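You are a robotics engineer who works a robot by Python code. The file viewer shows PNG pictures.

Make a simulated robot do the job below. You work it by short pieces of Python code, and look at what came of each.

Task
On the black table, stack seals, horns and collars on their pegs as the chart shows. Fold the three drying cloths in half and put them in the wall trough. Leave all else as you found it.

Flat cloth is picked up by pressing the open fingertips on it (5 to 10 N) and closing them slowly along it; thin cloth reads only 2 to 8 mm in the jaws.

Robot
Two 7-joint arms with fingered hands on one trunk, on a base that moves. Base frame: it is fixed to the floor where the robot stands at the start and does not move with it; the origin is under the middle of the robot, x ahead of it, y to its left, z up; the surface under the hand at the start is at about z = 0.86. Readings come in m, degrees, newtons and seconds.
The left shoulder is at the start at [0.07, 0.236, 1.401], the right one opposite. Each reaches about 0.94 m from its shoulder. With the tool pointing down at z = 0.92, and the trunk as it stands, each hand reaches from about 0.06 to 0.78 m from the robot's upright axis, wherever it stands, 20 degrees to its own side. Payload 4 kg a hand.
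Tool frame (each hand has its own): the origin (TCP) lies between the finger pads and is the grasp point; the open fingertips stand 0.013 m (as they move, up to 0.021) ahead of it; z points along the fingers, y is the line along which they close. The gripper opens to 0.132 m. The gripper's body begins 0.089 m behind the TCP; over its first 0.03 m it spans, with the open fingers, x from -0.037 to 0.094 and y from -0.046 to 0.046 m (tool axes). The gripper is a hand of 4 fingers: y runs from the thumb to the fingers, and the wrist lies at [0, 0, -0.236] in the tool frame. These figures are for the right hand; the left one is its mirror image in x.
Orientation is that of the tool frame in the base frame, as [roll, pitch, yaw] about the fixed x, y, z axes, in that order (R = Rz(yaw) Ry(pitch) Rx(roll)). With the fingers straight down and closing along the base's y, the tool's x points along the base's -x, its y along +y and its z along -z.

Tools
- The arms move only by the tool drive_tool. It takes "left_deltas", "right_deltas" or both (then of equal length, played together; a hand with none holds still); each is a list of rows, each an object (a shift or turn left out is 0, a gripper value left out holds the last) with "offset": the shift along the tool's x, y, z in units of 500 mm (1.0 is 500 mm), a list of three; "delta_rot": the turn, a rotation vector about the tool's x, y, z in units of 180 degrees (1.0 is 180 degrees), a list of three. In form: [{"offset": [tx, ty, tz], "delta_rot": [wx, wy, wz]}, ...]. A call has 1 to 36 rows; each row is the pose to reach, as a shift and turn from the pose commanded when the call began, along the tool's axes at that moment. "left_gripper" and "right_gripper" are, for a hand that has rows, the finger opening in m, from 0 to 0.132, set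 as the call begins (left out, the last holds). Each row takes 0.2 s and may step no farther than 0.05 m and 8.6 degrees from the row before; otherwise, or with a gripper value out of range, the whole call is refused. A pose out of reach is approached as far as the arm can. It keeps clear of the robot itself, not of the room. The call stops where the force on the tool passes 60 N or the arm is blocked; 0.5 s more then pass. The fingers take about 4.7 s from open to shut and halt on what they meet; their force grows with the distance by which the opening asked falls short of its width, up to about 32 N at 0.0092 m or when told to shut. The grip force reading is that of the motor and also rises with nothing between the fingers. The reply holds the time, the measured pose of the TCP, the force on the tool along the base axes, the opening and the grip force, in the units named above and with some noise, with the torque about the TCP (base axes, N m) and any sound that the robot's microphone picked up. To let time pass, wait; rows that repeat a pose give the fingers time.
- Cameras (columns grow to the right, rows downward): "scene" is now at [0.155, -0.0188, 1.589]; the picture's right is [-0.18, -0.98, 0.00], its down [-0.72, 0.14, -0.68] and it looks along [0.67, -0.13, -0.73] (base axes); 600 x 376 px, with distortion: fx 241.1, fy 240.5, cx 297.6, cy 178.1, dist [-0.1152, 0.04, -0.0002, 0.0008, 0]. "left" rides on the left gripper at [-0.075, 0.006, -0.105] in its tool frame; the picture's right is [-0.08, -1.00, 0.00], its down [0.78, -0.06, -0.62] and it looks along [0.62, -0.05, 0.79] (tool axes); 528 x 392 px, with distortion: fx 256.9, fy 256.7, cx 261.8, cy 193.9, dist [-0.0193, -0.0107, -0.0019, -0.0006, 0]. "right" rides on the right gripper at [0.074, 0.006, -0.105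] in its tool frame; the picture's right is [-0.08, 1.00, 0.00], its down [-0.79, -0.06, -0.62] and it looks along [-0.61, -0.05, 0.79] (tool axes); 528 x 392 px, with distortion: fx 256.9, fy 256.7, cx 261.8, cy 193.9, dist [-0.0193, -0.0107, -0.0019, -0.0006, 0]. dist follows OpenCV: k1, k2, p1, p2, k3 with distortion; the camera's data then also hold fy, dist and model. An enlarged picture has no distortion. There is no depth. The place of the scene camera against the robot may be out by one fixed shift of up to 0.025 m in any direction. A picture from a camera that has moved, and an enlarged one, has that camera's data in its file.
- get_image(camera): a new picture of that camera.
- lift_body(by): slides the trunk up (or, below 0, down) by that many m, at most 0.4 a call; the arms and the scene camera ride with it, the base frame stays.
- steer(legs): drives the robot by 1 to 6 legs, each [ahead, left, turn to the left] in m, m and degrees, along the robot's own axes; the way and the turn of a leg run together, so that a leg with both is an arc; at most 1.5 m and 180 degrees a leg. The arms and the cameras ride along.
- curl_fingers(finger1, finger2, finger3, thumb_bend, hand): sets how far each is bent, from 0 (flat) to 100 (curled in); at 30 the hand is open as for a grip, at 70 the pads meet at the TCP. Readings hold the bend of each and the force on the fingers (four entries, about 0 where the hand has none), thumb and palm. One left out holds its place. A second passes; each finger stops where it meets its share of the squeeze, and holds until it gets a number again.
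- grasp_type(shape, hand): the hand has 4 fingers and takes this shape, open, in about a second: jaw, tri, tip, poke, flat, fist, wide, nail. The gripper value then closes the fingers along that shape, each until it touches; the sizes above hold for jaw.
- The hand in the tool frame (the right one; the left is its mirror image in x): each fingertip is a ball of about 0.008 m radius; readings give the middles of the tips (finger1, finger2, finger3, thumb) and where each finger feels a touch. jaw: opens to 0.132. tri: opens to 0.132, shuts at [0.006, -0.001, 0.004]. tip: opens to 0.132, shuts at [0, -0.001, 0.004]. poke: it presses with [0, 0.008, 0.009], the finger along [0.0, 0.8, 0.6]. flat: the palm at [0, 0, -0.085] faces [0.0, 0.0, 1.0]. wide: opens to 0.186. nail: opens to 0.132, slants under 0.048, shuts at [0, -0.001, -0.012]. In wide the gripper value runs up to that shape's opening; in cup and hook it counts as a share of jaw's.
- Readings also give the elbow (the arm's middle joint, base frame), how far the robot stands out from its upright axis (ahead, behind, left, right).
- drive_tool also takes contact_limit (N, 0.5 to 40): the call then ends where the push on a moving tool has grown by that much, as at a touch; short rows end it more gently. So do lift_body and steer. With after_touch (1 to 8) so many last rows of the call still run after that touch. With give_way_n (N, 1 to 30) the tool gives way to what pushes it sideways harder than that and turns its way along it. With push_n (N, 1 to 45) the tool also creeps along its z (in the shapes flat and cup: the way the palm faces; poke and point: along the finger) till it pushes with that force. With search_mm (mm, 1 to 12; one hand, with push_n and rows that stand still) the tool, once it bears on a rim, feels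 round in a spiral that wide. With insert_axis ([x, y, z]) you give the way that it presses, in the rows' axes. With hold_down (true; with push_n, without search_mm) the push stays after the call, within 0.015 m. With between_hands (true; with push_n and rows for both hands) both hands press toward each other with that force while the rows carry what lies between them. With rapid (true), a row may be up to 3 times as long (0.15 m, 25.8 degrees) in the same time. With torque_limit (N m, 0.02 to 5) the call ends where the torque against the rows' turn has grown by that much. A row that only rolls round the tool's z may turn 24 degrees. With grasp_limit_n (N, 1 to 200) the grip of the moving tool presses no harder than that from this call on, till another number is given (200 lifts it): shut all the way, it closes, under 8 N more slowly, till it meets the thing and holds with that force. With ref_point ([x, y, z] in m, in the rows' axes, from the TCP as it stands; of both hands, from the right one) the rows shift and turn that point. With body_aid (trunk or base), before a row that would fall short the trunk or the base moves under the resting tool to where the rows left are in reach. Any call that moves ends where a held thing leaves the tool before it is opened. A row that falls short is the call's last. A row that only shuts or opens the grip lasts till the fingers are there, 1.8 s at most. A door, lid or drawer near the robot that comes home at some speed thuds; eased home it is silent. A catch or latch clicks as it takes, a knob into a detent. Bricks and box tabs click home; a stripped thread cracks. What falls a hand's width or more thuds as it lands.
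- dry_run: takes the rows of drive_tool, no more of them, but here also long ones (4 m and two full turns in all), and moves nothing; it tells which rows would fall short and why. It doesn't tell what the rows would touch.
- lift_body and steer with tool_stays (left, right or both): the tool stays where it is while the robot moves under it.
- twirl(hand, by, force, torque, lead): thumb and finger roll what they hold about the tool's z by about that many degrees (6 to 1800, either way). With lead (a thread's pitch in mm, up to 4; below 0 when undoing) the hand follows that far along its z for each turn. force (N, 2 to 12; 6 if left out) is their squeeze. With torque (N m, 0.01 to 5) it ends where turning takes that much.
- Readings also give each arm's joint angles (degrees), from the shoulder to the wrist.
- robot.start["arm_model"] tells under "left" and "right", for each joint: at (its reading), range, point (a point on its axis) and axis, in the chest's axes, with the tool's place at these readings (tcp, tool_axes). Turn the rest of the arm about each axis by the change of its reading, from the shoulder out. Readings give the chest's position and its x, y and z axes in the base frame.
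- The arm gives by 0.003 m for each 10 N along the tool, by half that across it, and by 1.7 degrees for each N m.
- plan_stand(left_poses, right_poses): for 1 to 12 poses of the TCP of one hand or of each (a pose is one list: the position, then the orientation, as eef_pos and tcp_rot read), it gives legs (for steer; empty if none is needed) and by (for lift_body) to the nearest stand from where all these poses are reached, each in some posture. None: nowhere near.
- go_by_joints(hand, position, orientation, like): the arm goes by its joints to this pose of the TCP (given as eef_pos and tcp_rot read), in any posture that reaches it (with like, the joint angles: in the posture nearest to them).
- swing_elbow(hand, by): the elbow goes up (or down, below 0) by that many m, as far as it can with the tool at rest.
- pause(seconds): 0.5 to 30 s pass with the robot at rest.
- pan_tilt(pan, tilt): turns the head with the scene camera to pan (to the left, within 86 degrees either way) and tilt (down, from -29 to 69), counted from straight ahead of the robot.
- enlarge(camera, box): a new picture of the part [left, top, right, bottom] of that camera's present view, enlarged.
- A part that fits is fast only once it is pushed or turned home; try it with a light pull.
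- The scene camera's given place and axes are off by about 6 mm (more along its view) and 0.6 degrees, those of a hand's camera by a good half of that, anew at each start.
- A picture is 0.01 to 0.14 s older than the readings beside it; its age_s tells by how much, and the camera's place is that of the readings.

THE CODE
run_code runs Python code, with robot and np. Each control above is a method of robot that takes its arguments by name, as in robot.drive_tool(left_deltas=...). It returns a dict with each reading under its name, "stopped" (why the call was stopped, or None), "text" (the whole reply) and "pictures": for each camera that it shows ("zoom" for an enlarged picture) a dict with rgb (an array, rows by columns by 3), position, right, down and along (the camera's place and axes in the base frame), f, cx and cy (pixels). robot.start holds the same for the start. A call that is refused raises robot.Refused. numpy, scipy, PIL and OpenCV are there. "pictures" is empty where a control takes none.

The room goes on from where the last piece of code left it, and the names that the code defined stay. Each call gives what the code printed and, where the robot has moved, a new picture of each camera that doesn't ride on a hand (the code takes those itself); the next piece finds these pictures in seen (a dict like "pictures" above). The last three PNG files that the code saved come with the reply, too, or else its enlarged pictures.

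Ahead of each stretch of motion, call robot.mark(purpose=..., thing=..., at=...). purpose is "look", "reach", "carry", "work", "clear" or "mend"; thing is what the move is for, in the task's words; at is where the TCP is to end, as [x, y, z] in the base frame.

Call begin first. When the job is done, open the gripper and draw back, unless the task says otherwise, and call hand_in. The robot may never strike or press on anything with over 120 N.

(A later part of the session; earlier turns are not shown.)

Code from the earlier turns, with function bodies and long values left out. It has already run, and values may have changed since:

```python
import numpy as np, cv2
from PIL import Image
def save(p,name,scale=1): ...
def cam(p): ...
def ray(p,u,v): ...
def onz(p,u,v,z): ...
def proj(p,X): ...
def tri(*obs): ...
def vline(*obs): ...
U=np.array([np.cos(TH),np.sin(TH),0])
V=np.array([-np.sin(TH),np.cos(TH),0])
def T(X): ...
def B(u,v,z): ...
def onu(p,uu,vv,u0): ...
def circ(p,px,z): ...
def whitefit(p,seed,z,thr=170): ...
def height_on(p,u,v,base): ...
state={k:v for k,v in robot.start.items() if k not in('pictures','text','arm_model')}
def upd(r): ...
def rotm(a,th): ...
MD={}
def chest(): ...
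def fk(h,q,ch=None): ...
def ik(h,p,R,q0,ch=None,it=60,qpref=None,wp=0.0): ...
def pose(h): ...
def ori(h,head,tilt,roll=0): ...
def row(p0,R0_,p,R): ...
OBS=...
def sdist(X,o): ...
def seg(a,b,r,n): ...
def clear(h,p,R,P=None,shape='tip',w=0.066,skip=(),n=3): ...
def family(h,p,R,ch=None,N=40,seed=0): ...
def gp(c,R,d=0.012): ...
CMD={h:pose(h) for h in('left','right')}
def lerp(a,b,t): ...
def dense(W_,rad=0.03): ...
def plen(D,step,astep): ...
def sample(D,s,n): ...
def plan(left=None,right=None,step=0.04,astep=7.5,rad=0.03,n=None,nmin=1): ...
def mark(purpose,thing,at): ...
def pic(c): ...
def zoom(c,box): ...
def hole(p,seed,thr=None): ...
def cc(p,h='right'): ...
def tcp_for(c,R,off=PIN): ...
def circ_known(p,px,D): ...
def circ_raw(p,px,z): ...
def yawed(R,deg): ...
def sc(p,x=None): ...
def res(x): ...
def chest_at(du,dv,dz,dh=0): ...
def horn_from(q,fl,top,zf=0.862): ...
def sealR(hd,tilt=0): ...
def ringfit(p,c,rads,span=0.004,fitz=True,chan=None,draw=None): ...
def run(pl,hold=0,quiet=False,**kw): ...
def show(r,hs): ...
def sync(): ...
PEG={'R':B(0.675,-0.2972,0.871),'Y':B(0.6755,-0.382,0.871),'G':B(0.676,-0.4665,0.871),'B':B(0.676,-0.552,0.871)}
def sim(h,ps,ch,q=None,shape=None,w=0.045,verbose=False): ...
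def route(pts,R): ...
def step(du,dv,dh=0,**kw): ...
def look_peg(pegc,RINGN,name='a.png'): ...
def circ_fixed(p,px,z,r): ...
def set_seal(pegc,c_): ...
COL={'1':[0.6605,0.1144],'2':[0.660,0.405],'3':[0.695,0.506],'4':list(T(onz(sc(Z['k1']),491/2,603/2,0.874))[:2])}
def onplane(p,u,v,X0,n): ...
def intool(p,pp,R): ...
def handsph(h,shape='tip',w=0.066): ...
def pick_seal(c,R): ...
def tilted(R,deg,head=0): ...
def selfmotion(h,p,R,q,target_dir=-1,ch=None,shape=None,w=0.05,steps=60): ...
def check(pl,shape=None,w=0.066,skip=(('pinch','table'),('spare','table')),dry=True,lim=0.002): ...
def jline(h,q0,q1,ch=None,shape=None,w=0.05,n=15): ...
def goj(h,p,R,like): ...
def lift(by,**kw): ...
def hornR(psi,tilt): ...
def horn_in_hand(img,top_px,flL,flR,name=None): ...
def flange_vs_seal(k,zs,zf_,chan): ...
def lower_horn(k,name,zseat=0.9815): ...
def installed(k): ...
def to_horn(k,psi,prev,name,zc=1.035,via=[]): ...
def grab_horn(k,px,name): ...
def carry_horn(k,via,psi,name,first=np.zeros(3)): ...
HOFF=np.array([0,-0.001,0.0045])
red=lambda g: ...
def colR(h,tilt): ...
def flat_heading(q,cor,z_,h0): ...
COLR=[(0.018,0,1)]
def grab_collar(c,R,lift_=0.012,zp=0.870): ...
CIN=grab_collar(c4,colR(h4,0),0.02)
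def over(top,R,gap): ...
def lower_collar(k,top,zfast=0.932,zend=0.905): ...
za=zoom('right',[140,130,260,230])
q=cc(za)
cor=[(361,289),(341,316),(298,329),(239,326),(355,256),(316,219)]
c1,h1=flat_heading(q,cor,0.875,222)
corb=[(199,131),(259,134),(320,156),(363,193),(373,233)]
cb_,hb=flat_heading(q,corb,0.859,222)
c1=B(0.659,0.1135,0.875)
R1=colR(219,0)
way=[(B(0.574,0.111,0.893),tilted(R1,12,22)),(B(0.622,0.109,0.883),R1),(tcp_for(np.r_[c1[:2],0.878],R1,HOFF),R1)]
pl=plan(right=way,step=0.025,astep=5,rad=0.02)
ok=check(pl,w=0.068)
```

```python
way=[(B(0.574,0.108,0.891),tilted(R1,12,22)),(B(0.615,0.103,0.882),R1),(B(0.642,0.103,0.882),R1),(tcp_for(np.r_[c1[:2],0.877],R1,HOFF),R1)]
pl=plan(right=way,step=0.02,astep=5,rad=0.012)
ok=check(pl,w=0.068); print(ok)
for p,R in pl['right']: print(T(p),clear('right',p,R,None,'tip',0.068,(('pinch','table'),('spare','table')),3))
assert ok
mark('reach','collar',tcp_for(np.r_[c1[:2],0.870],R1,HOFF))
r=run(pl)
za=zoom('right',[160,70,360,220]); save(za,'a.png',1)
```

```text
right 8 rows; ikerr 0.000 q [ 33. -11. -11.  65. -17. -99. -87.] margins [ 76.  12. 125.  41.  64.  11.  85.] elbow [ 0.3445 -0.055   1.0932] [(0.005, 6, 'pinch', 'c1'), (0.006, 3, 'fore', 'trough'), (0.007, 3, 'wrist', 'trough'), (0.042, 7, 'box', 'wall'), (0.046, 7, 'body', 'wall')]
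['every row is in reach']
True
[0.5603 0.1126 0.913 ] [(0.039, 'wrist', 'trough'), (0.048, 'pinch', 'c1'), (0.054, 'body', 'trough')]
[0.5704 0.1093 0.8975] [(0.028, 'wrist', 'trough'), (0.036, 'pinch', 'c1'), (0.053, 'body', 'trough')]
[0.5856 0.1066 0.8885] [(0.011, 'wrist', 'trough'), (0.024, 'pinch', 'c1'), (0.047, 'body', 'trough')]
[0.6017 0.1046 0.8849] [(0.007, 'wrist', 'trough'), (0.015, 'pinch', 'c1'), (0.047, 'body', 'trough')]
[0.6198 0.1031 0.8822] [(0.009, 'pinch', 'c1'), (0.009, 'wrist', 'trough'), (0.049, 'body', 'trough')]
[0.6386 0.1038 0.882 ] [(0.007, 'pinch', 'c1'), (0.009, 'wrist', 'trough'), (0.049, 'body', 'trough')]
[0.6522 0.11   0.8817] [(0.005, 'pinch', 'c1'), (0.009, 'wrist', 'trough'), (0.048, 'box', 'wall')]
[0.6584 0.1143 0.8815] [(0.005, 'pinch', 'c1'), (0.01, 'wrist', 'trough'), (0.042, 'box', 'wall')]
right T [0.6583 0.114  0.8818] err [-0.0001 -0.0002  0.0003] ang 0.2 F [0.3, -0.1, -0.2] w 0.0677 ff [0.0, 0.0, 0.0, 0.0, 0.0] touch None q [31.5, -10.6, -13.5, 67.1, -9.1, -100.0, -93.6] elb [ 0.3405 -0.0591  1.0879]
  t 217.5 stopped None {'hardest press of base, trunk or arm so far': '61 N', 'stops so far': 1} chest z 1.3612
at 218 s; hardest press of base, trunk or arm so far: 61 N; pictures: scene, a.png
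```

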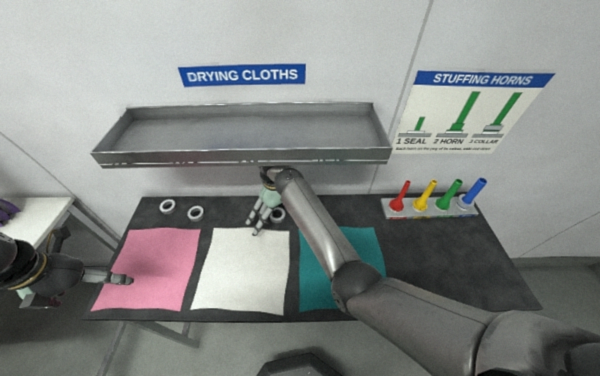

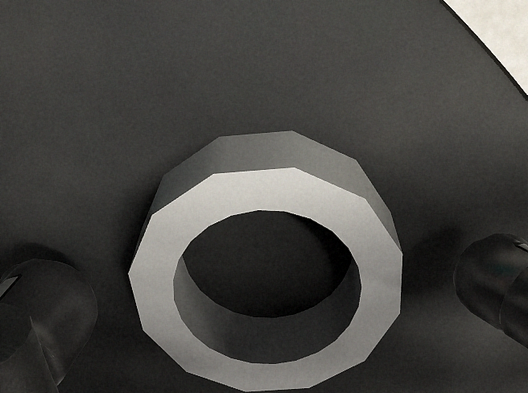

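```python
q=cc(za)
cor=[(214,174),(297,167),(367,199),(403,255),(401,314),(368,361),(144,333),(129,273),(154,213),(187,372)]
c1,h1=flat_heading(q,cor,0.875,219); print(T(c1),h1,circ_raw(q,cor,0.875)[1])
assert np.linalg.norm(T(c1)[:2]-[0.659,0.1135])<0.004 and abs(h1-219)<5
R1=colR(h1,0)
CIN=grab_collar(c1,R1,0.008); OBS.pop('c1'); print(CIN)
```

```text
[0.6601 0.1139 0.875 ] 219.3572779987074 0.053239715346910035
right T [0.6586 0.115  0.8736] err [0.0001 0.0002 0.0001] ang 0.0 F [0.4, -0.6, -0.2] w 0.047 ff [0.0, 8.9, 0.0, 0.0, 9.3] touch [None, [-0.0004, 0.025, 0.0048], None, [0.0003, -0.0265, 0.0042]] q [31.7, -10.6, -13.7, 65.6, -9.3, -98.8, -93.6] elb [ 0.3416 -0.059   1.088 ]
  t 220.5 stopped None {'hardest press of base, trunk or arm so far': '61 N', 'stops so far': 1} chest z 1.3612
right T [0.6585 0.1153 0.8815] err [-0.0001  0.0003 -0.0001] ang 0.1 F [0.2, -0.2, -1.7] w 0.0468 ff [0.0, 9.1, 0.0, 0.0, 9.1] touch [None, [-0.0001, 0.026, 0.0055], None, [0.0003, -0.0272, 0.004]] q [31.7, -10.7, -13.5, 66.7, -9.5, -100.0, -93.6] elb [ 0.3411 -0.058   1.0881]
  t 221.4 stopped None {'hardest press of base, trunk or arm so far': '61 N', 'stops so far': 1} chest z 1.3612
bore top [0.6593 0.115  0.8817] 72 [-0.0005 -0.0007 -0.0002] [0.0002 0.0005 0.0047]
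[-0.0005 -0.0007 -0.0002]
at 221 s; hardest press of base, trunk or arm so far: 61 N; pictures: scene, a.png
```

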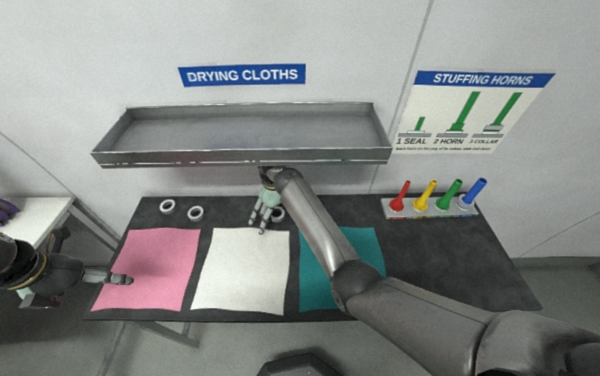

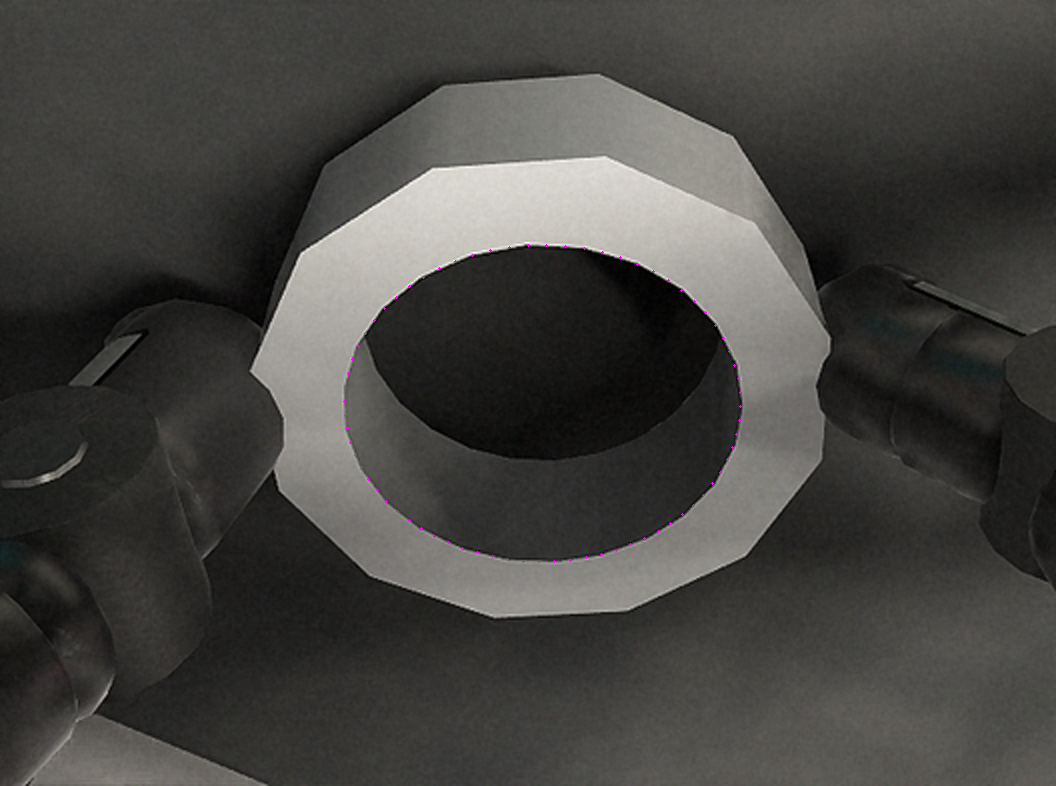

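```python
def carry_way(v0,R0,k,hp,tiltp=0):
    top=np.r_[PEG[k][:2],1.0025]; Rp=colR(hp,tiltp); return top,Rp
top=np.r_[PEG['G'][:2],1.0025]
print(T(top))
for hp in (222,228,232):
    Rp=colR(hp,0)
    way=[(B(0.618,0.115,0.885),R1),(B(0.574,0.113,0.894),tilted(R1,12,22)),(B(0.53,0.07,0.925),tilted(R1,17,22)),(B(0.53,-0.15,0.98),tilted(colR(222,0),17,10)),(B(0.585,-0.37,1.045),tilted(Rp,12,0)),(over(top,Rp,0.022)-U*0.012,Rp),(over(top,Rp,0.010),Rp)]
    pl=plan(right=way,step=0.035,astep=6,rad=0.02)
    print(hp,check(pl,w=0.047,dry=False))
    q=np.array(state['right_joint angles'])
    for p,R in pl['right']:
        q,e,a,P=ik('right',p,R,q)
        if hp==228: print(T(p),np.round(q),T(P[3]),clear('right',p,R,P,'tip',0.047,(('pinch','table'),('spare','table')),1))
```

```text
[ 0.6737 -0.4657  1.0025]
right 24 rows; ikerr 0.054 q [  38.   27.   30.   70.   -0. -115. -162.] margins [ 62.  12. 106.  13.  72.   0.  10.] elbow [ 0.3815 -0.2953  1.1397] [(0.004, 1, 'fore', 'trough'), (0.004, 1, 'wrist', 'trough'), (0.013, 23, 'pinch', 'iG'), (0.029, 23, 'box', 'wall'), (0.031, 23, 'body', 'wall')]
222 False
right 24 rows; ikerr 0.054 q [  38.   27.   30.   70.   -0. -115. -168.] margins [ 62.  12. 105.  13.  72.   0.   0.] elbow [ 0.3815 -0.2954  1.1397] [(0.004, 1, 'fore', 'trough'), (0.004, 1, 'wrist', 'trough'), (0.013, 23, 'pinch', 'iG'), (0.031, 23, 'body', 'wall'), (0.033, 23, 'box', 'wall')]
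228 False
[0.6401 0.1152 0.8831] [  29.  -11.  -14.   70.  -10. -101.  -93.] [ 0.3278 -0.0579  1.0802] [(0.008, 'fore', 'trough')]
[0.6074 0.1145 0.8873] [  22.   -9.  -17.   82.  -10. -103.  -91.] [ 0.2918 -0.0706  1.0564] [(0.004, 'fore', 'trough')]
[0.5849 0.1129 0.8921] [  15.   -7.  -21.   92.  -10. -100.  -89.] [ 0.2591 -0.0911  1.0381] [(0.009, 'fore', 'trough')]
[0.5599 0.0993 0.9039] [  9.  -3. -22. 103. -10. -99. -87.] [ 0.2268 -0.116   1.0247] [(0.036, 'fore', 'trough')]
[0.5388 0.0781 0.9189] [   4.   -1.  -22.  112.  -11. -100.  -88.] [ 0.2002 -0.1335  1.0179] [(0.06, 'fore', 'trough')]
[0.53   0.0486 0.9304] [   1.   -1.  -18.  117.  -11. -102.  -91.] [ 0.1803 -0.1416  1.015 ] [(0.071, 'fore', 'trough')]
[0.53   0.0161 0.9385] [  -1.   -2.  -13.  121.  -12. -103.  -97.] [ 0.1682 -0.1407  1.0142] [(0.071, 'fore', 'trough')]
[ 0.53   -0.0164  0.9466] [  -3.   -3.   -8.  124.  -12. -105. -103.] [ 0.1586 -0.137   1.014 ] [(0.07, 'body', 'trough')]
[ 0.53   -0.0489  0.9547] [  -4.   -5.   -2.  126.  -11. -106. -110.] [ 0.1524 -0.1312  1.0143] [(0.068, 'body', 'trough')]
[ 0.53   -0.0814  0.9629] [  -4.   -6.    4.  128.  -11. -107. -117.] [ 0.1503 -0.1243  1.015 ] [(0.067, 'body', 'trough')]
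[ 0.53   -0.1139  0.971 ] [  -3.   -8.    9.  130.  -10. -109. -124.] [ 0.1527 -0.1176  1.0157] [(0.062, 'box', 'trough')]
[ 0.5308 -0.1464  0.9792] [  -2.   -9.   15.  131.   -8. -111. -132.] [ 0.1608 -0.1126  1.0166] [(0.055, 'box', 'trough')]
[ 0.537  -0.178   0.9883] [   1.   -9.   20.  130.   -7. -113. -139.] [ 0.1805 -0.1123  1.0178] [(0.044, 'box', 'trough')]
[ 0.5448 -0.2092  0.9975] [   4.   -5.   22.  128.   -0. -115. -147.] [ 0.1966 -0.1357  1.0172] [(0.039, 'box', 'trough')]
[ 0.5526 -0.2405  1.0067] [   7.   -8.   30.  127.   -8. -115. -149.] [ 0.2157 -0.1184  1.022 ] [(0.053, 'box', 'trough')]
[ 0.5604 -0.2717  1.016 ] [  10.   -6.   34.  124.   -8. -115. -154.] [ 0.2313 -0.1273  1.0245] [(0.073, 'pinch', 'iR')]
[ 0.5682 -0.303   1.0252] [  13.   -4.   37.  121.   -8. -115. -158.] [ 0.2478 -0.1399  1.028 ] [(0.071, 'pinch', 'iR')]
[ 0.576  -0.3342  1.0344] [  15.   -1.   40.  118.   -8. -115. -161.] [ 0.265  -0.1558  1.0329] [(0.062, 'pinch', 'iY')]
[ 0.5851 -0.3653  1.0428] [  18.    3.   42.  114.   -8. -115. -164.] [ 0.2832 -0.1758  1.0403] [(0.053, 'pinch', 'iY')]
[ 0.6033 -0.3931  1.0439] [  22.    8.   41.  106.   -8. -115. -164.] [ 0.3067 -0.2048  1.0539] [(0.047, 'pinch', 'iY')]
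[ 0.6241 -0.4193  1.0426] [  24.   17.   35.   95.    5. -115. -171.] [ 0.3236 -0.2516  1.0741] [(0.029, 'pinch', 'iG')]
[ 0.6449 -0.4456  1.0413] [  30.   23.   32.   83.    5. -115. -172.] [ 0.3519 -0.2783  1.1039] [(0.018, 'pinch', 'iG')]
[ 0.6631 -0.4644  1.0372] [  36.   27.   30.   73.    5. -115. -172.] [ 0.3737 -0.2965  1.1325] [(0.016, 'pinch', 'iG')]
[ 0.6728 -0.4656  1.0283] [  38.   27.   30.   70.   -0. -115. -168.] [ 0.3815 -0.2954  1.1397] [(0.013, 'pinch', 'iG')]
right 24 rows; ikerr 0.051 q [  38.   27.   31.   70.   -0. -115. -172.] margins [ 62.  12. 108.  13.  72.   0.   0.] elbow [ 0.3816 -0.2952  1.1397] [(0.004, 1, 'fore', 'trough'), (0.004, 1, 'wrist', 'trough'), (0.013, 23, 'pinch', 'iG'), (0.031, 23, 'body', 'wall'), (0.036, 23, 'box', 'wall')]
232 False
at 221 s; hardest press of base, trunk or arm so far: 61 N; pictures: none, as the robot has not moved
```

```python
def test_place(k,du,dv,dz,hp,tl=0,q0=None):
    ch=chest_at(du,dv,dz); top=np.r_[PEG[k][:2],1.0025]; Rp=colR(hp,tl)
    q=np.array([38,15,20,70,-5,-108,-150.]) if q0 is None else q0; out=[]
    for gap in (0.016,-0.105):
        q,e,a,P=ik('right',over(top,Rp,gap),Rp,q,ch); mg=np.minimum(q-MD['right']['rng'][:,0],MD['right']['rng'][:,1]-q)
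        out.append((round(e,3),round(a,1),np.round(q).astype(int).tolist(),int(mg.min())))
    return out
for du,dv,dz in [(0,0,0),(-0.05,0,0),(-0.08,0,0),(0,0.06,0),(-0.04,0.06,0),(0,0,0.04),(-0.04,0,0.04),(-0.08,-0.06,0),(-0.08,0,-0.04)]:
    for hp in (205,220): print(du,dv,dz,hp,test_place('G',du,dv,dz,hp))
print(MD['right']['rng'])
```

```text
0 0 0 205 [(np.float64(0.005), np.float64(0.4), [38, 27, 30, 70, 0, -115, -145], 0), (np.float64(0.0), np.float64(0.0), [33, 24, 32, 60, 1, -100, -146], 14)]
0 0 0 220 [(np.float64(0.005), np.float64(0.4), [38, 27, 30, 70, 0, -115, -160], 0), (np.float64(0.0), np.float64(0.0), [33, 24, 32, 60, 1, -100, -161], 11)]
-0.05 0 0 205 [(np.float64(0.0), np.float64(0.0), [48, 30, 24, 55, 0, -109, -143], 6), (np.float64(0.0), np.float64(0.0), [45, 28, 26, 41, 1, -92, -144], 22)]
-0.05 0 0 220 [(np.float64(0.0), np.float64(0.0), [48, 29, 26, 54, -6, -109, -154], 6), (np.float64(0.0), np.float64(0.0), [44, 29, 26, 41, -5, -92, -154], 18)]
-0.08 0 0 205 [(np.float64(0.0), np.float64(0.0), [56, 31, 19, 41, 0, -103, -142], 12), (np.float64(0.0), np.float64(0.0), [61, 33, 17, 12, 0, -79, -142], 10)]
-0.08 0 0 220 [(np.float64(0.0), np.float64(0.0), [56, 31, 21, 41, -5, -103, -152], 12), (np.float64(0.0), np.float64(0.0), [62, 33, 16, 12, -2, -78, -155], 9)]
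0 0.06 0 205 [(np.float64(0.0), np.float64(0.0), [42, 33, 32, 59, -1, -111, -149], 4), (np.float64(0.0), np.float64(0.0), [38, 31, 34, 47, -1, -95, -149], 20)]
0 0.06 0 220 [(np.float64(0.0), np.float64(0.0), [43, 33, 34, 59, -8, -111, -159], 4), (np.float64(0.0), np.float64(0.0), [38, 32, 35, 47, -7, -95, -159], 12)]
-0.04 0.06 0 205 [(np.float64(0.0), np.float64(0.0), [52, 36, 25, 44, -2, -104, -147], 11), (np.float64(0.0), np.float64(0.0), [53, 36, 24, 23, -1, -84, -147], 21)]
-0.04 0.06 0 220 [(np.float64(0.0), np.float64(0.0), [52, 36, 27, 44, -7, -104, -157], 11), (np.float64(0.0), np.float64(0.0), [53, 37, 24, 23, -5, -84, -158], 13)]
0 0 0.04 205 [(np.float64(0.0), np.float64(0.0), [36, 26, 31, 68, 1, -111, -146], 3), (np.float64(0.0), np.float64(0.0), [33, 24, 32, 54, 1, -94, -146], 20)]
0 0 0.04 220 [(np.float64(0.0), np.float64(0.0), [36, 25, 33, 68, -6, -111, -156], 3), (np.float64(0.0), np.float64(0.0), [32, 24, 34, 54, -5, -94, -156], 16)]
-0.04 0 0.04 205 [(np.float64(0.0), np.float64(0.0), [43, 28, 26, 55, 1, -106, -144], 9), (np.float64(0.0), np.float64(0.0), [43, 28, 27, 37, 1, -87, -144], 27)]
-0.04 0 0.04 220 [(np.float64(0.0), np.float64(0.0), [44, 28, 28, 55, -5, -106, -154], 9), (np.float64(0.0), np.float64(0.0), [42, 28, 27, 37, -5, -87, -154], 17)]
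-0.08 -0.06 0 205 [(np.float64(0.0), np.float64(0.0), [50, 25, 19, 54, 2, -109, -139], 6), (np.float64(0.0), np.float64(0.0), [47, 24, 21, 40, 3, -92, -139], 23)]
-0.08 -0.06 0 220 [(np.float64(0.0), np.float64(0.0), [50, 25, 21, 54, -4, -109, -149], 6), (np.float64(0.0), np.float64(0.0), [47, 24, 21, 40, -3, -92, -149], 22)]
-0.08 0 -0.04 205 [(np.float64(0.0), np.float64(0.0), [58, 32, 18, 44, 0, -107, -142], 7), (np.float64(0.0), np.float64(0.0), [55, 31, 20, 30, 0, -91, -142], 24)]
-0.08 0 -0.04 220 [(np.float64(0.0), np.float64(0.0), [58, 32, 20, 44, -6, -107, -152], 7), (np.float64(0.0), np.float64(0.0), [55, 31, 20, 30, -5, -91, -153], 19)]
[[ -66.  170.]
 [ -23.  147.]
 [-147.  147.]
 [   2.  144.]
 [ -84.   84.]
 [-115.  115.]
 [-172.  172.]]
at 221 s; hardest press of base, trunk or arm so far: 61 N; pictures: none, as the robot has not moved
```

```python
print(test_place('G',-0.06,0.025,0,219))
top=np.r_[PEG['G'][:2],1.0025]; Rp=colR(219,0)
mark('carry','collar',over(top,Rp,-0.104))
way=[(B(0.618,0.115,0.883),R1),(B(0.574,0.113,0.892),tilted(R1,12,22)),(B(0.555,0.10,0.912),tilted(R1,17,22))]
pl=plan(right=way,step=0.03,astep=6,rad=0.02)
assert check(pl,w=0.047); r=run(pl); assert not r['stopped']
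r=step(-0.06,0.025)
way=[(B(0.51,-0.15,0.975),tilted(colR(219,0),19,0)),(B(0.585,-0.37,1.04),tilted(Rp,16,-10)),(over(top,Rp,0.018)-U*0.012,tilted(Rp,2,-10)),(over(top,Rp,0.010),Rp)]
pl=plan(right=way,step=0.04,astep=6,rad=0.02)
ok=check(pl,w=0.047); print(ok)
```

```text
[(np.float64(0.0), np.float64(0.0), [53, 33, 24, 45, -6, -104, -154], 10), (np.float64(0.0), np.float64(0.0), [53, 33, 22, 24, -4, -84, -155], 17)]
right 6 rows; ikerr 0.000 q [  7.  -1. -24. 107. -10. -98. -86.] margins [ 73.  12. 123.  37.  74.  12.  79.] elbow [ 0.2187 -0.1291  1.0215] [(0.005, 2, 'fore', 'trough'), (0.005, 2, 'wrist', 'trough'), (0.045, 2, 'body', 'trough'), (0.056, 0, 'box', 'wall'), (0.06, 0, 'body', 'wall')]
['every row is in reach']
right T [0.5551 0.0999 0.913 ] err [ 0.0001 -0.0001  0.001 ] ang 0.4 F [0.3, -0.2, -1.5] w 0.0468 ff [0.0, 9.1, 0.0, 0.1, 9.0] touch [None, [0.0009, 0.0265, 0.0052], None, [0.0002, -0.0265, 0.0041]] q [7.3, -0.8, -24.7, 107.6, -11.1, -98.0, -84.0] elb [ 0.2196 -0.1331  1.021 ]
  t 223.1 stopped None {'hardest press of base, trunk or arm so far': '61 N', 'stops so far': 1} chest z 1.3612
left T [0.3199 0.5444 1.0105] err [-0.0609  0.0246  0.0005] ang 0.1 F [-0.4, -0.2, -0.1] w 0.1318 ff [0.1, 0.0, 0.1, 0.0, 0.0] touch None q [116.6, 80.6, -127.3, 125.7, -72.8, -8.5, -137.1] elb [0.0394 0.6737 1.3811]
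right T [0.4944 0.1247 0.9134] err [-0.0607  0.0248  0.0004] ang 0.1 F [0.1, 0.1, -1.9] w 0.0468 ff [0.1, 9.2, 0.0, 0.1, 9.0] touch [None, [0.0008, 0.0264, 0.0048], None, [0.0, -0.026, 0.0041]] q [7.4, -0.9, -24.6, 107.5, -11.0, -98.1, -84.2] elb [ 0.16   -0.1082  1.0209]
  t 224.7 stopped None {'hardest press of base, trunk or arm so far': '61 N', 'stops so far': 1} chest z 1.3613
base [-0.0194  0.0844  0.    ] 0.5
right 18 rows; ikerr 0.000 q [  53.   33.   25.   43.  -11. -103. -149.] margins [ 66.  17. 107.  20.  71.   1.  20.] elbow [ 0.3615 -0.2933  1.2161] [(0.013, 17, 'pinch', 'iG'), (0.027, 17, 'box', 'wall'), (0.032, 17, 'body', 'wall'), (0.041, 17, 'pinch', 'iB'), (0.042, 17, 'spare', 'iY')]
['every row is in reach']
True
at 225 s; hardest press of base, trunk or arm so far: 61 N; pictures: scene
```

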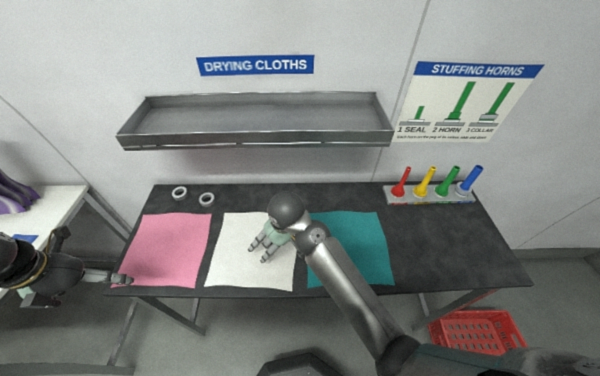

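```python
r=run(pl)
za=zoom('right',[160,110,360,260]); p,R=pose('right')
c_,n=ringfit(cc(za),p+R@CIN,COLR,span=0.003); print('bore',T(c_),n,R.T@(c_-p))
im=cv2.resize(za['rgb'],None,fx=2,fy=2,interpolation=cv2.INTER_CUBIC)
ang=np.linspace(0,2*np.pi,36,endpoint=False); E=np.c_[np.cos(ang),np.sin(ang),0*ang]
for x in proj(cc(za),top+0.011*E): cv2.circle(im,(int(2*x[0]),int(2*x[1])),1,(255,0,255),-1)
Image.fromarray(im).save('a.png')
```

```text
right T [ 0.6743 -0.4655  1.0262] err [ 0.0014 -0.     -0.0021] ang 0.2 F [0.1, -0.3, -1.2] w 0.0468 ff [0.0, 9.1, 0.0, 0.0, 9.1] touch [None, [-0.0002, 0.0261, 0.0048], None, [0.0003, -0.0261, 0.0045]] q [51.2, 32.1, 27.0, 46.9, -12.0, -104.8, -148.9] elb [ 0.3617 -0.2926  1.2029]
  t 229.4 stopped None {'hardest press of base, trunk or arm so far': '61 N', 'stops so far': 1} chest z 1.3608
bore [ 0.6751 -0.4656  1.0265] 69 [-0.0006 -0.0006 -0.0003]
at 229 s; hardest press of base, trunk or arm so far: 61 N; pictures: scene, a.png
```

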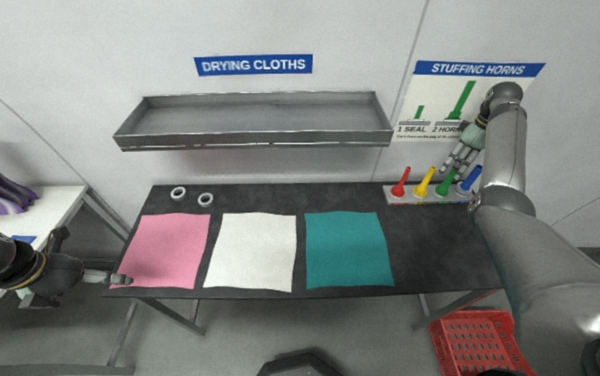

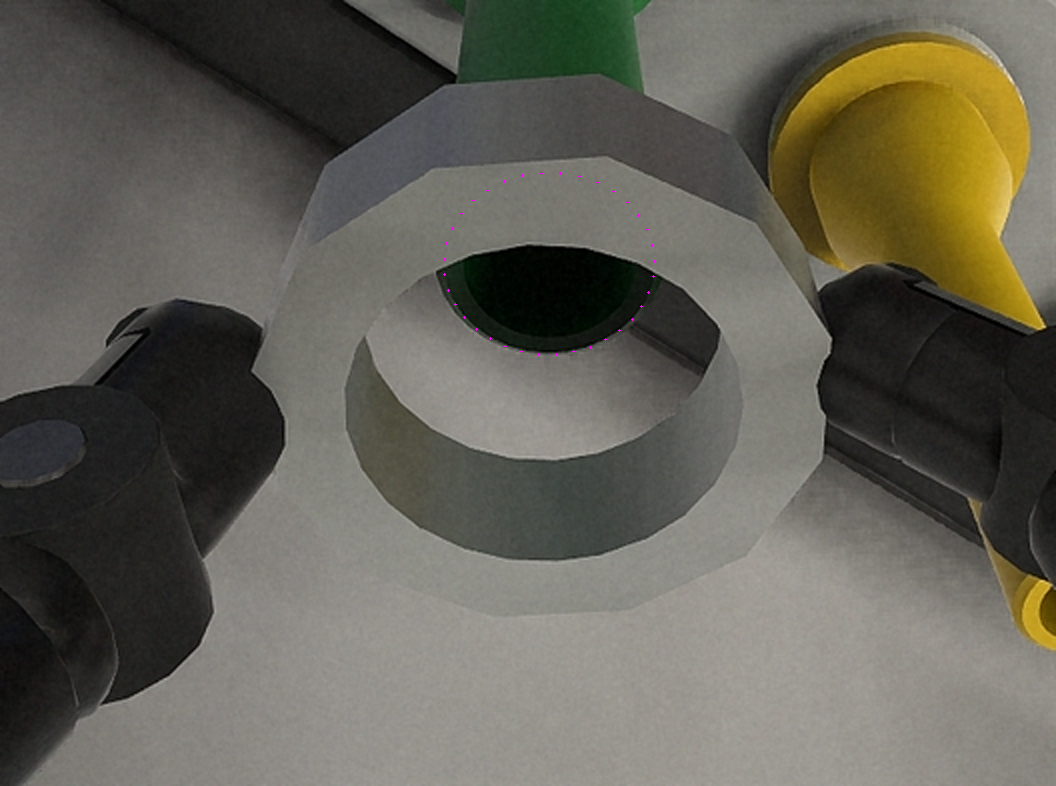

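```python
p,R=CMD['right']
print(check({'right':[(np.r_[p[:2],z_],R) for z_ in np.linspace(1.02,0.914,6)]},w=0.062,skip=(('pinch','table'),('spare','table'),'iG','hubG','colG')))
lower_collar('G',top,zfast=0.932,zend=0.916); print(T(pose('right')[0]),state['right_force'])
```

```text
right 6 rows; ikerr 0.000 q [  52.   33.   23.   27.   -9.  -85. -150.] margins [116.  55. 121.  25.  72.  12.  22.] elbow [ 0.361  -0.2977  1.2086] [(0.008, 3, 'spare', 'iY'), (0.018, 5, 'body', 'iB'), (0.021, 5, 'body', 'iY'), (0.021, 5, 'spare', 'colY'), (0.022, 5, 'pinch', 'colY')]
['every row is in reach']
True
right T [ 0.6729 -0.4655  0.9162] err [ 0.     -0.0001  0.0002] ang 0.1 F [0.2, -0.2, -1.6] w 0.0468 ff [0.1, 9.1, 0.0, 0.0, 9.1] touch [None, [0.0003, 0.0259, 0.0052], None, [0.0004, -0.0261, 0.0043]] q [49.5, 33.0, 24.8, 31.2, -11.9, -88.0, -148.1] elb [ 0.3562 -0.2977  1.198 ]
  t 233.1 stopped None {'hardest press of base, trunk or arm so far': '61 N', 'stops so far': 1} chest z 1.3608
palm force [0.1, 9.1, 0.0, 0.0, 9.1, 0.0]
[ 0.6729 -0.4655  0.9162] [0.2, -0.2, -1.6]
at 233 s; hardest press of base, trunk or arm so far: 61 N; pictures: scene, a.png
```

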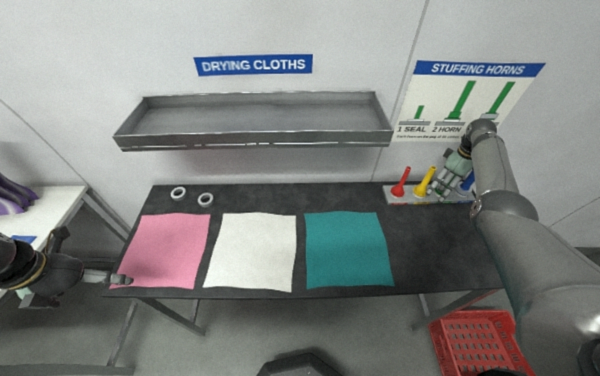

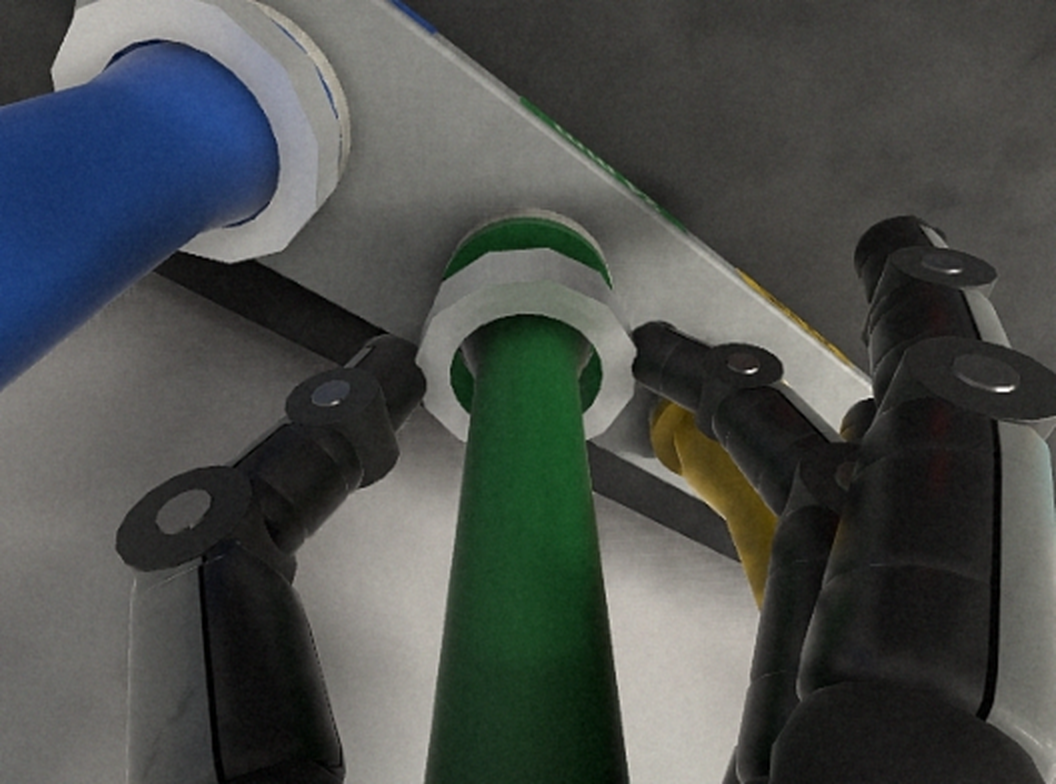

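```python
p,R=CMD['right']; mark('clear','collar',np.r_[p[:2],1.035])
r=run({'right':[(p,R)]*2},right_gripper=0.062)
Rf=pic('right'); save(Rf,'a.png',2)
p,R=CMD['right']
pl=plan(right=[(np.r_[p[:2],1.035],R)],step=0.03); 
assert check(pl,w=0.062,skip=(('pinch','table'),('spare','table'),'iG','hubG','colG'))
r=run(pl)
Rf=pic('right'); save(Rf,'b.png',2)
```

```text
right T [ 0.6726 -0.4656  0.916 ] err [-0.0003 -0.0001 -0.0002] ang 0.1 F [0.2, -0.7, 0.0] w 0.0612 ff [0.0, 0.1, 0.0, 0.1, 0.0] touch None q [49.4, 33.0, 24.8, 31.2, -12.0, -87.9, -148.0] elb [ 0.3554 -0.2976  1.198 ]
  t 234.9 stopped None {'hardest press of base, trunk or arm so far': '61 N', 'stops so far': 1} chest z 1.3608
right 6 rows; ikerr 0.000 q [  53.   33.   27.   45.  -15. -105. -147.] margins [116.  55. 120.  29.  69.  10.  24.] elbow [ 0.3637 -0.2947  1.2109] [(0.01, 0, 'spare', 'iY'), (0.026, 0, 'body', 'iB'), (0.027, 0, 'pinch', 'colB'), (0.028, 0, 'box', 'wall'), (0.028, 0, 'pinch', 'colY')]
['every row is in reach']
right T [ 0.6725 -0.4645  1.0358] err [-0.0001  0.0011  0.0008] ang 0.1 F [0.2, 0.0, -0.1] w 0.0612 ff [0.1, 0.1, 0.1, 0.1, 0.0] touch None q [51.9, 32.1, 28.5, 47.4, -16.9, -106.3, -145.0] elb [ 0.3628 -0.2936  1.206 ]
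  t 236.6 stopped None {'hardest press of base, trunk or arm so far': '61 N', 'stops so far': 1} chest z 1.3608
at 237 s; hardest press of base, trunk or arm so far: 61 N; pictures: scene, a.png, b.png
```

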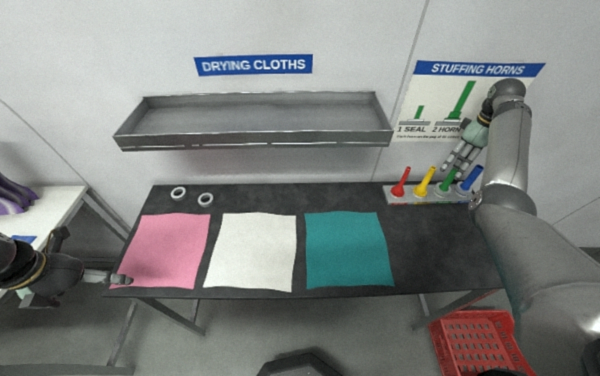

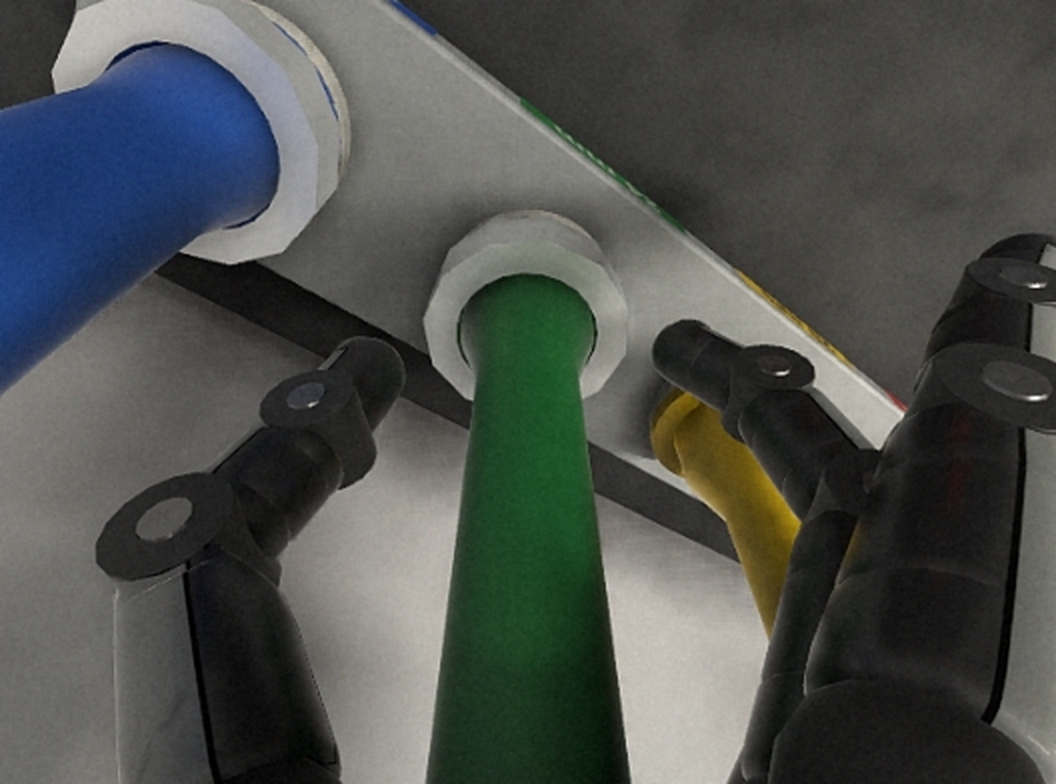

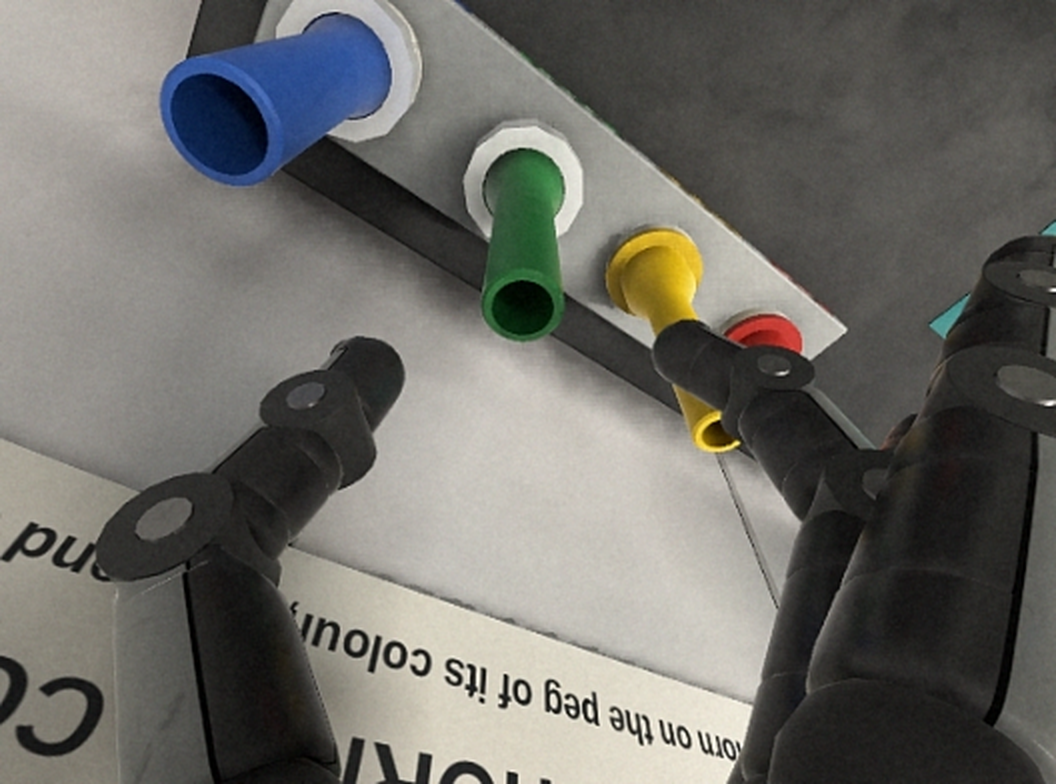

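```python
b=state['robot x, y, heading']; b=T([b[0],b[1],0]); print(b)
tb=(0.07,0.26); du,dv=tb[0]-b[0],tb[1]-b[1]
R2=colR(219,0); pre=B(0.555,0.388,0.92)
way=[(B(0.60,-0.40,1.04),tilted(R2,14,-10)),(B(0.51,-0.15,0.965),tilted(R2,19,0)),(B(0.475,0.08,0.925),tilted(R2,17,22)),(pre-U*du-V*dv,tilted(R2,17,22))]
pl=plan(right=way,step=0.045,astep=7,rad=0.03)
print(check(pl,w=0.068))
q=sim('right',pl['right'],chest()); 
ch=chest_at(du,dv,0)
ins=[(pre,tilted(R2,17,22)),(B(0.574,0.386,0.891),tilted(R2,12,22)),(B(0.595,0.384,0.885),tilted(R2,6,22)),(B(0.615,0.383,0.882),R2),(B(0.652,0.383,0.882),R2),(B(0.669,0.393,0.881),R2),(B(0.669,0.393,0.873),R2)]
q=sim('right',ins,ch,q); print(np.round(q))
for hp in (205,219,228): print(test_place('Y',du,dv,0,hp))
```

```text
[-0.0191  0.0842  0.    ]
right 18 rows; ikerr 0.000 q [ 13.  -6. -34. 100. -23. -99. -63.] margins [ 65.  12. 103.  20.  58.   1.  25.] elbow [ 0.1848 -0.071   1.0322] [(0.015, 0, 'pinch', 'iG'), (0.041, 0, 'pinch', 'iY'), (0.051, 0, 'pinch', 'iB'), (0.053, 0, 'box', 'wall'), (0.057, 0, 'body', 'wall')]
['every row is in reach']
True
 err 0.000 min [  -1.  -11.  -34.   62.  -26. -114. -147.] max [ 45.  27.  44. 124. -18. -99. -63.] [((0.076, 0), ('fore', 'wall')), ((0.088, 6), ('fore', 'trough')), ((0.142, 6), ('fore', 'brkR4')), ((0.149, 4), ('upper', 'table'))]
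 err 0.000 min [  13.  -16.  -34.   53.  -23. -102.  -76.] max [ 38.  -6. -17. 100. -20. -94. -63.] [((0.007, 2), ('fore', 'trough')), ((0.041, 5), ('fore', 'brkL2')), ((0.043, 5), ('fore', 'brkL3')), ((0.047, 5), ('fore', 'wall'))]
[ 38. -16. -18.  53. -20. -94. -76.]
[(np.float64(0.0), np.float64(0.0), [41, 38, 36, 56, -3, -109, -153], 5), (np.float64(0.0), np.float64(0.0), [38, 36, 37, 43, -3, -93, -153], 18)]
[(np.float64(0.0), np.float64(0.0), [42, 38, 38, 56, -9, -110, -163], 5), (np.float64(0.0), np.float64(0.0), [38, 36, 38, 42, -8, -93, -163], 9)]
[(np.float64(0.0), np.float64(0.0), [42, 38, 39, 55, -12, -110, -169], 3), (np.float64(0.0), np.float64(0.0), [38, 37, 38, 42, -11, -93, -169], 3)]
at 237 s; hardest press of base, trunk or arm so far: 61 N; pictures: scene
```

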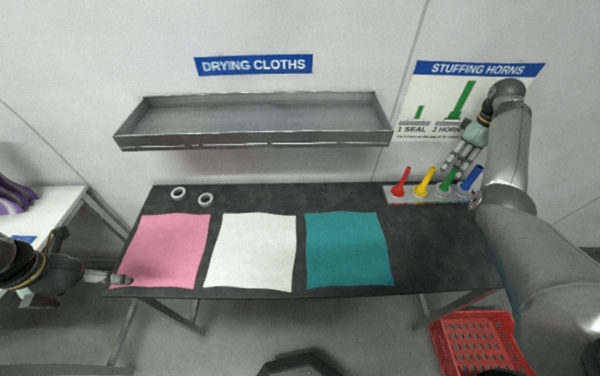

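```python
tb=(0.05,0.27); du,dv=tb[0]-b[0],tb[1]-b[1]
way=[(B(0.60,-0.40,1.04),tilted(R2,14,-10)),(B(0.51,-0.15,0.965),tilted(R2,19,0)),(B(0.487,0.06,0.925),tilted(R2,17,22)),(pre-U*du-V*dv,tilted(R2,17,22))]
pl=plan(right=way,step=0.045,astep=7,rad=0.03)
q=sim('right',pl['right'],chest()); ch=chest_at(du,dv,0)
q=sim('right',ins,ch,q); print(np.round(q))
for hp in (205,215): print(test_place('Y',du,dv,0,hp))
assert check(pl,w=0.068)
mark('reach','collar',B(0.669,0.393,0.873))
r=run(pl,right_gripper=0.068); assert not r['stopped']
```

```text
err 0.000 min [  -1.  -11.  -31.   61.  -26. -114. -147.] max [ 45.  27.  44. 124. -18. -98. -66.] [((0.076, 0), ('fore', 'wall')), ((0.089, 6), ('fore', 'trough')), ((0.142, 6), ('fore', 'brkR4')), ((0.149, 4), ('upper', 'table'))]
 err 0.000 min [  14.  -16.  -31.   49.  -22. -101.  -79.] max [ 41.  -6. -16.  99. -19. -92. -66.] [((0.007, 2), ('fore', 'trough')), ((0.041, 5), ('fore', 'brkL2')), ((0.043, 5), ('fore', 'brkL3')), ((0.047, 5), ('fore', 'wall'))]
[ 41. -15. -16.  49. -19. -92. -79.]
[(np.float64(0.0), np.float64(0.0), [47, 40, 32, 46, -3, -105, -152], 10), (np.float64(0.0), np.float64(0.0), [47, 41, 31, 27, -2, -86, -153], 19)]
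[(np.float64(0.0), np.float64(0.0), [48, 41, 33, 46, -7, -105, -159], 10), (np.float64(0.0), np.float64(0.0), [47, 41, 31, 26, -6, -85, -160], 12)]
right 18 rows; ikerr 0.000 q [ 14.  -6. -31.  99. -22. -98. -66.] margins [ 65.  12. 103.  20.  58.   1.  25.] elbow [ 0.191  -0.0702  1.0342] [(0.015, 0, 'pinch', 'iG'), (0.041, 0, 'pinch', 'iY'), (0.05, 0, 'pinch', 'iB'), (0.053, 0, 'box', 'wall'), (0.056, 0, 'body', 'wall')]
['every row is in reach']
right T [0.4862 0.2012 0.9191] err [ 0.0003 -0.001  -0.0009] ang 0.3 F [0.5, -0.3, -0.2] w 0.067 ff [0.0, 0.1, 0.0, 0.0, 0.0] touch None q [13.9, -4.3, -33.4, 99.9, -15.3, -98.2, -70.5] elb [ 0.1917 -0.0777  1.0329]
  t 241.3 stopped None {'hardest press of base, trunk or arm so far': '61 N', 'stops so far': 1} chest z 1.3611
at 241 s; hardest press of base, trunk or arm so far: 61 N; pictures: scene
```

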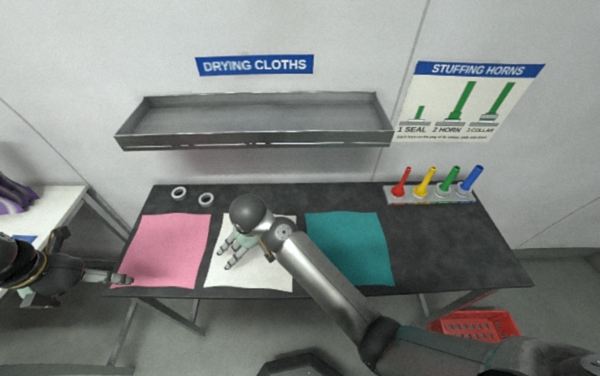

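```python
r=step(du,dv)
Rf=pic('right'); save(Rf,'b.png',2)
x=proj(cc(Rf),B(0.669,0.393,0.868)[None])[0]; print(x)
za=zoom('right',[x[0]-60,x[1]-50,x[0]+60,x[1]+50]); save(za,'a.png',1)
```

```text
left T [0.3898 0.7305 1.01  ] err [ 0.0683  0.1865 -0.0003] ang 0.0 F [-0.1, 0.0, -0.1] w 0.1318 ff [0.1, 0.0, 0.0, 0.1, 0.0] touch None q [116.7, 80.7, -127.3, 125.9, -73.0, -8.5, -137.0] elb [0.1072 0.8595 1.3809]
right T [0.5548 0.3879 0.9193] err [0.0686 0.1866 0.0002] ang 0.0 F [0.6, 0.1, -0.3] w 0.067 ff [0.1, 0.0, 0.1, 0.0, 0.2] touch None q [13.9, -4.3, -33.4, 100.0, -15.3, -98.3, -70.5] elb [0.2605 0.1084 1.0331]
  t 243.5 stopped None {'hardest press of base, trunk or arm so far': '61 N', 'stops so far': 1} chest z 1.3612
base [0.0534 0.264  0.    ] 0.3
[201.9126 203.4773]
at 244 s; hardest press of base, trunk or arm so far: 61 N; pictures: scene, b.png, a.png
```

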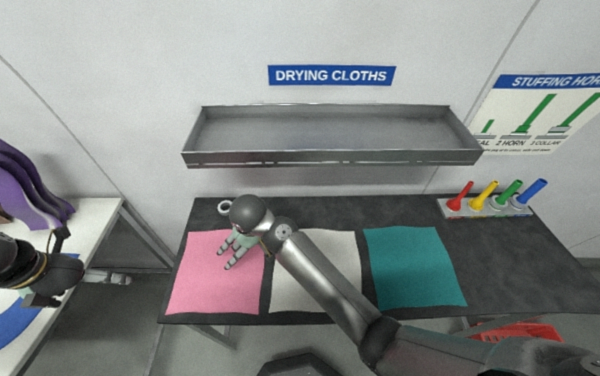

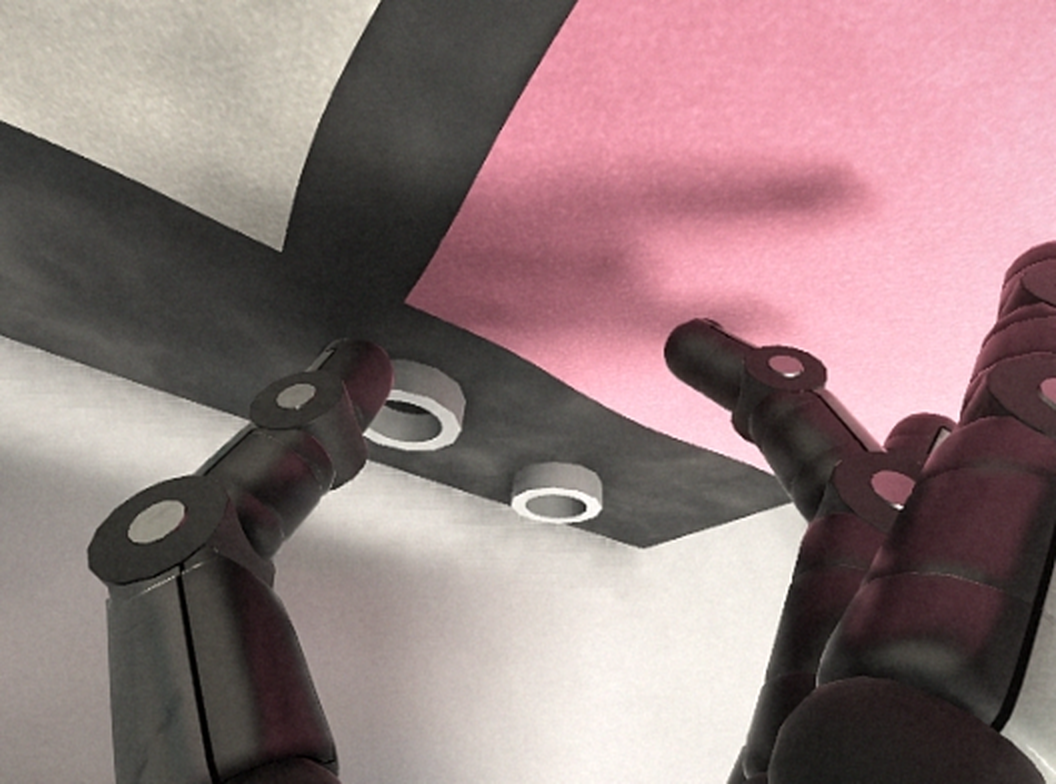

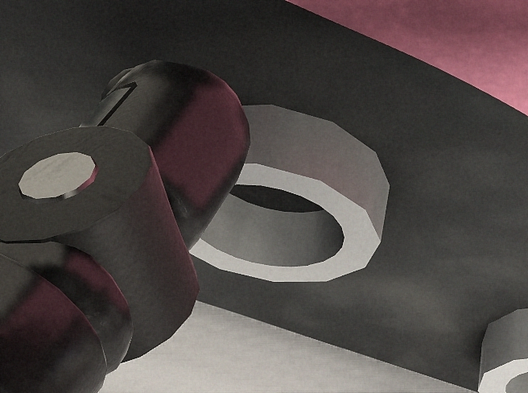

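```python
q=cc(za)
cor=[(380,240),(365,266),(328,281),(274,281),(224,270),(366,209),(324,181)]
c2,h2=flat_heading(q,cor,0.875,219); print(T(c2),h2,circ_raw(q,cor,0.875)[1])
corb=[(273,105),(331,121),(375,151),(390,186)]
cb_,hb=flat_heading(q,corb,0.859,219); print(T(cb_),hb,circ_raw(q,corb,0.859)[1])
z3=zoom('right',[234,213,324,280]); save(z3,'a.png',2)
```

```text
[0.6704 0.3944 0.875 ] 222.42200211353935 0.05305754858883519
[0.671  0.3949 0.859 ] 222.46837995301985 0.05293159553135191
at 244 s; hardest press of base, trunk or arm so far: 61 N; pictures: a.png
```

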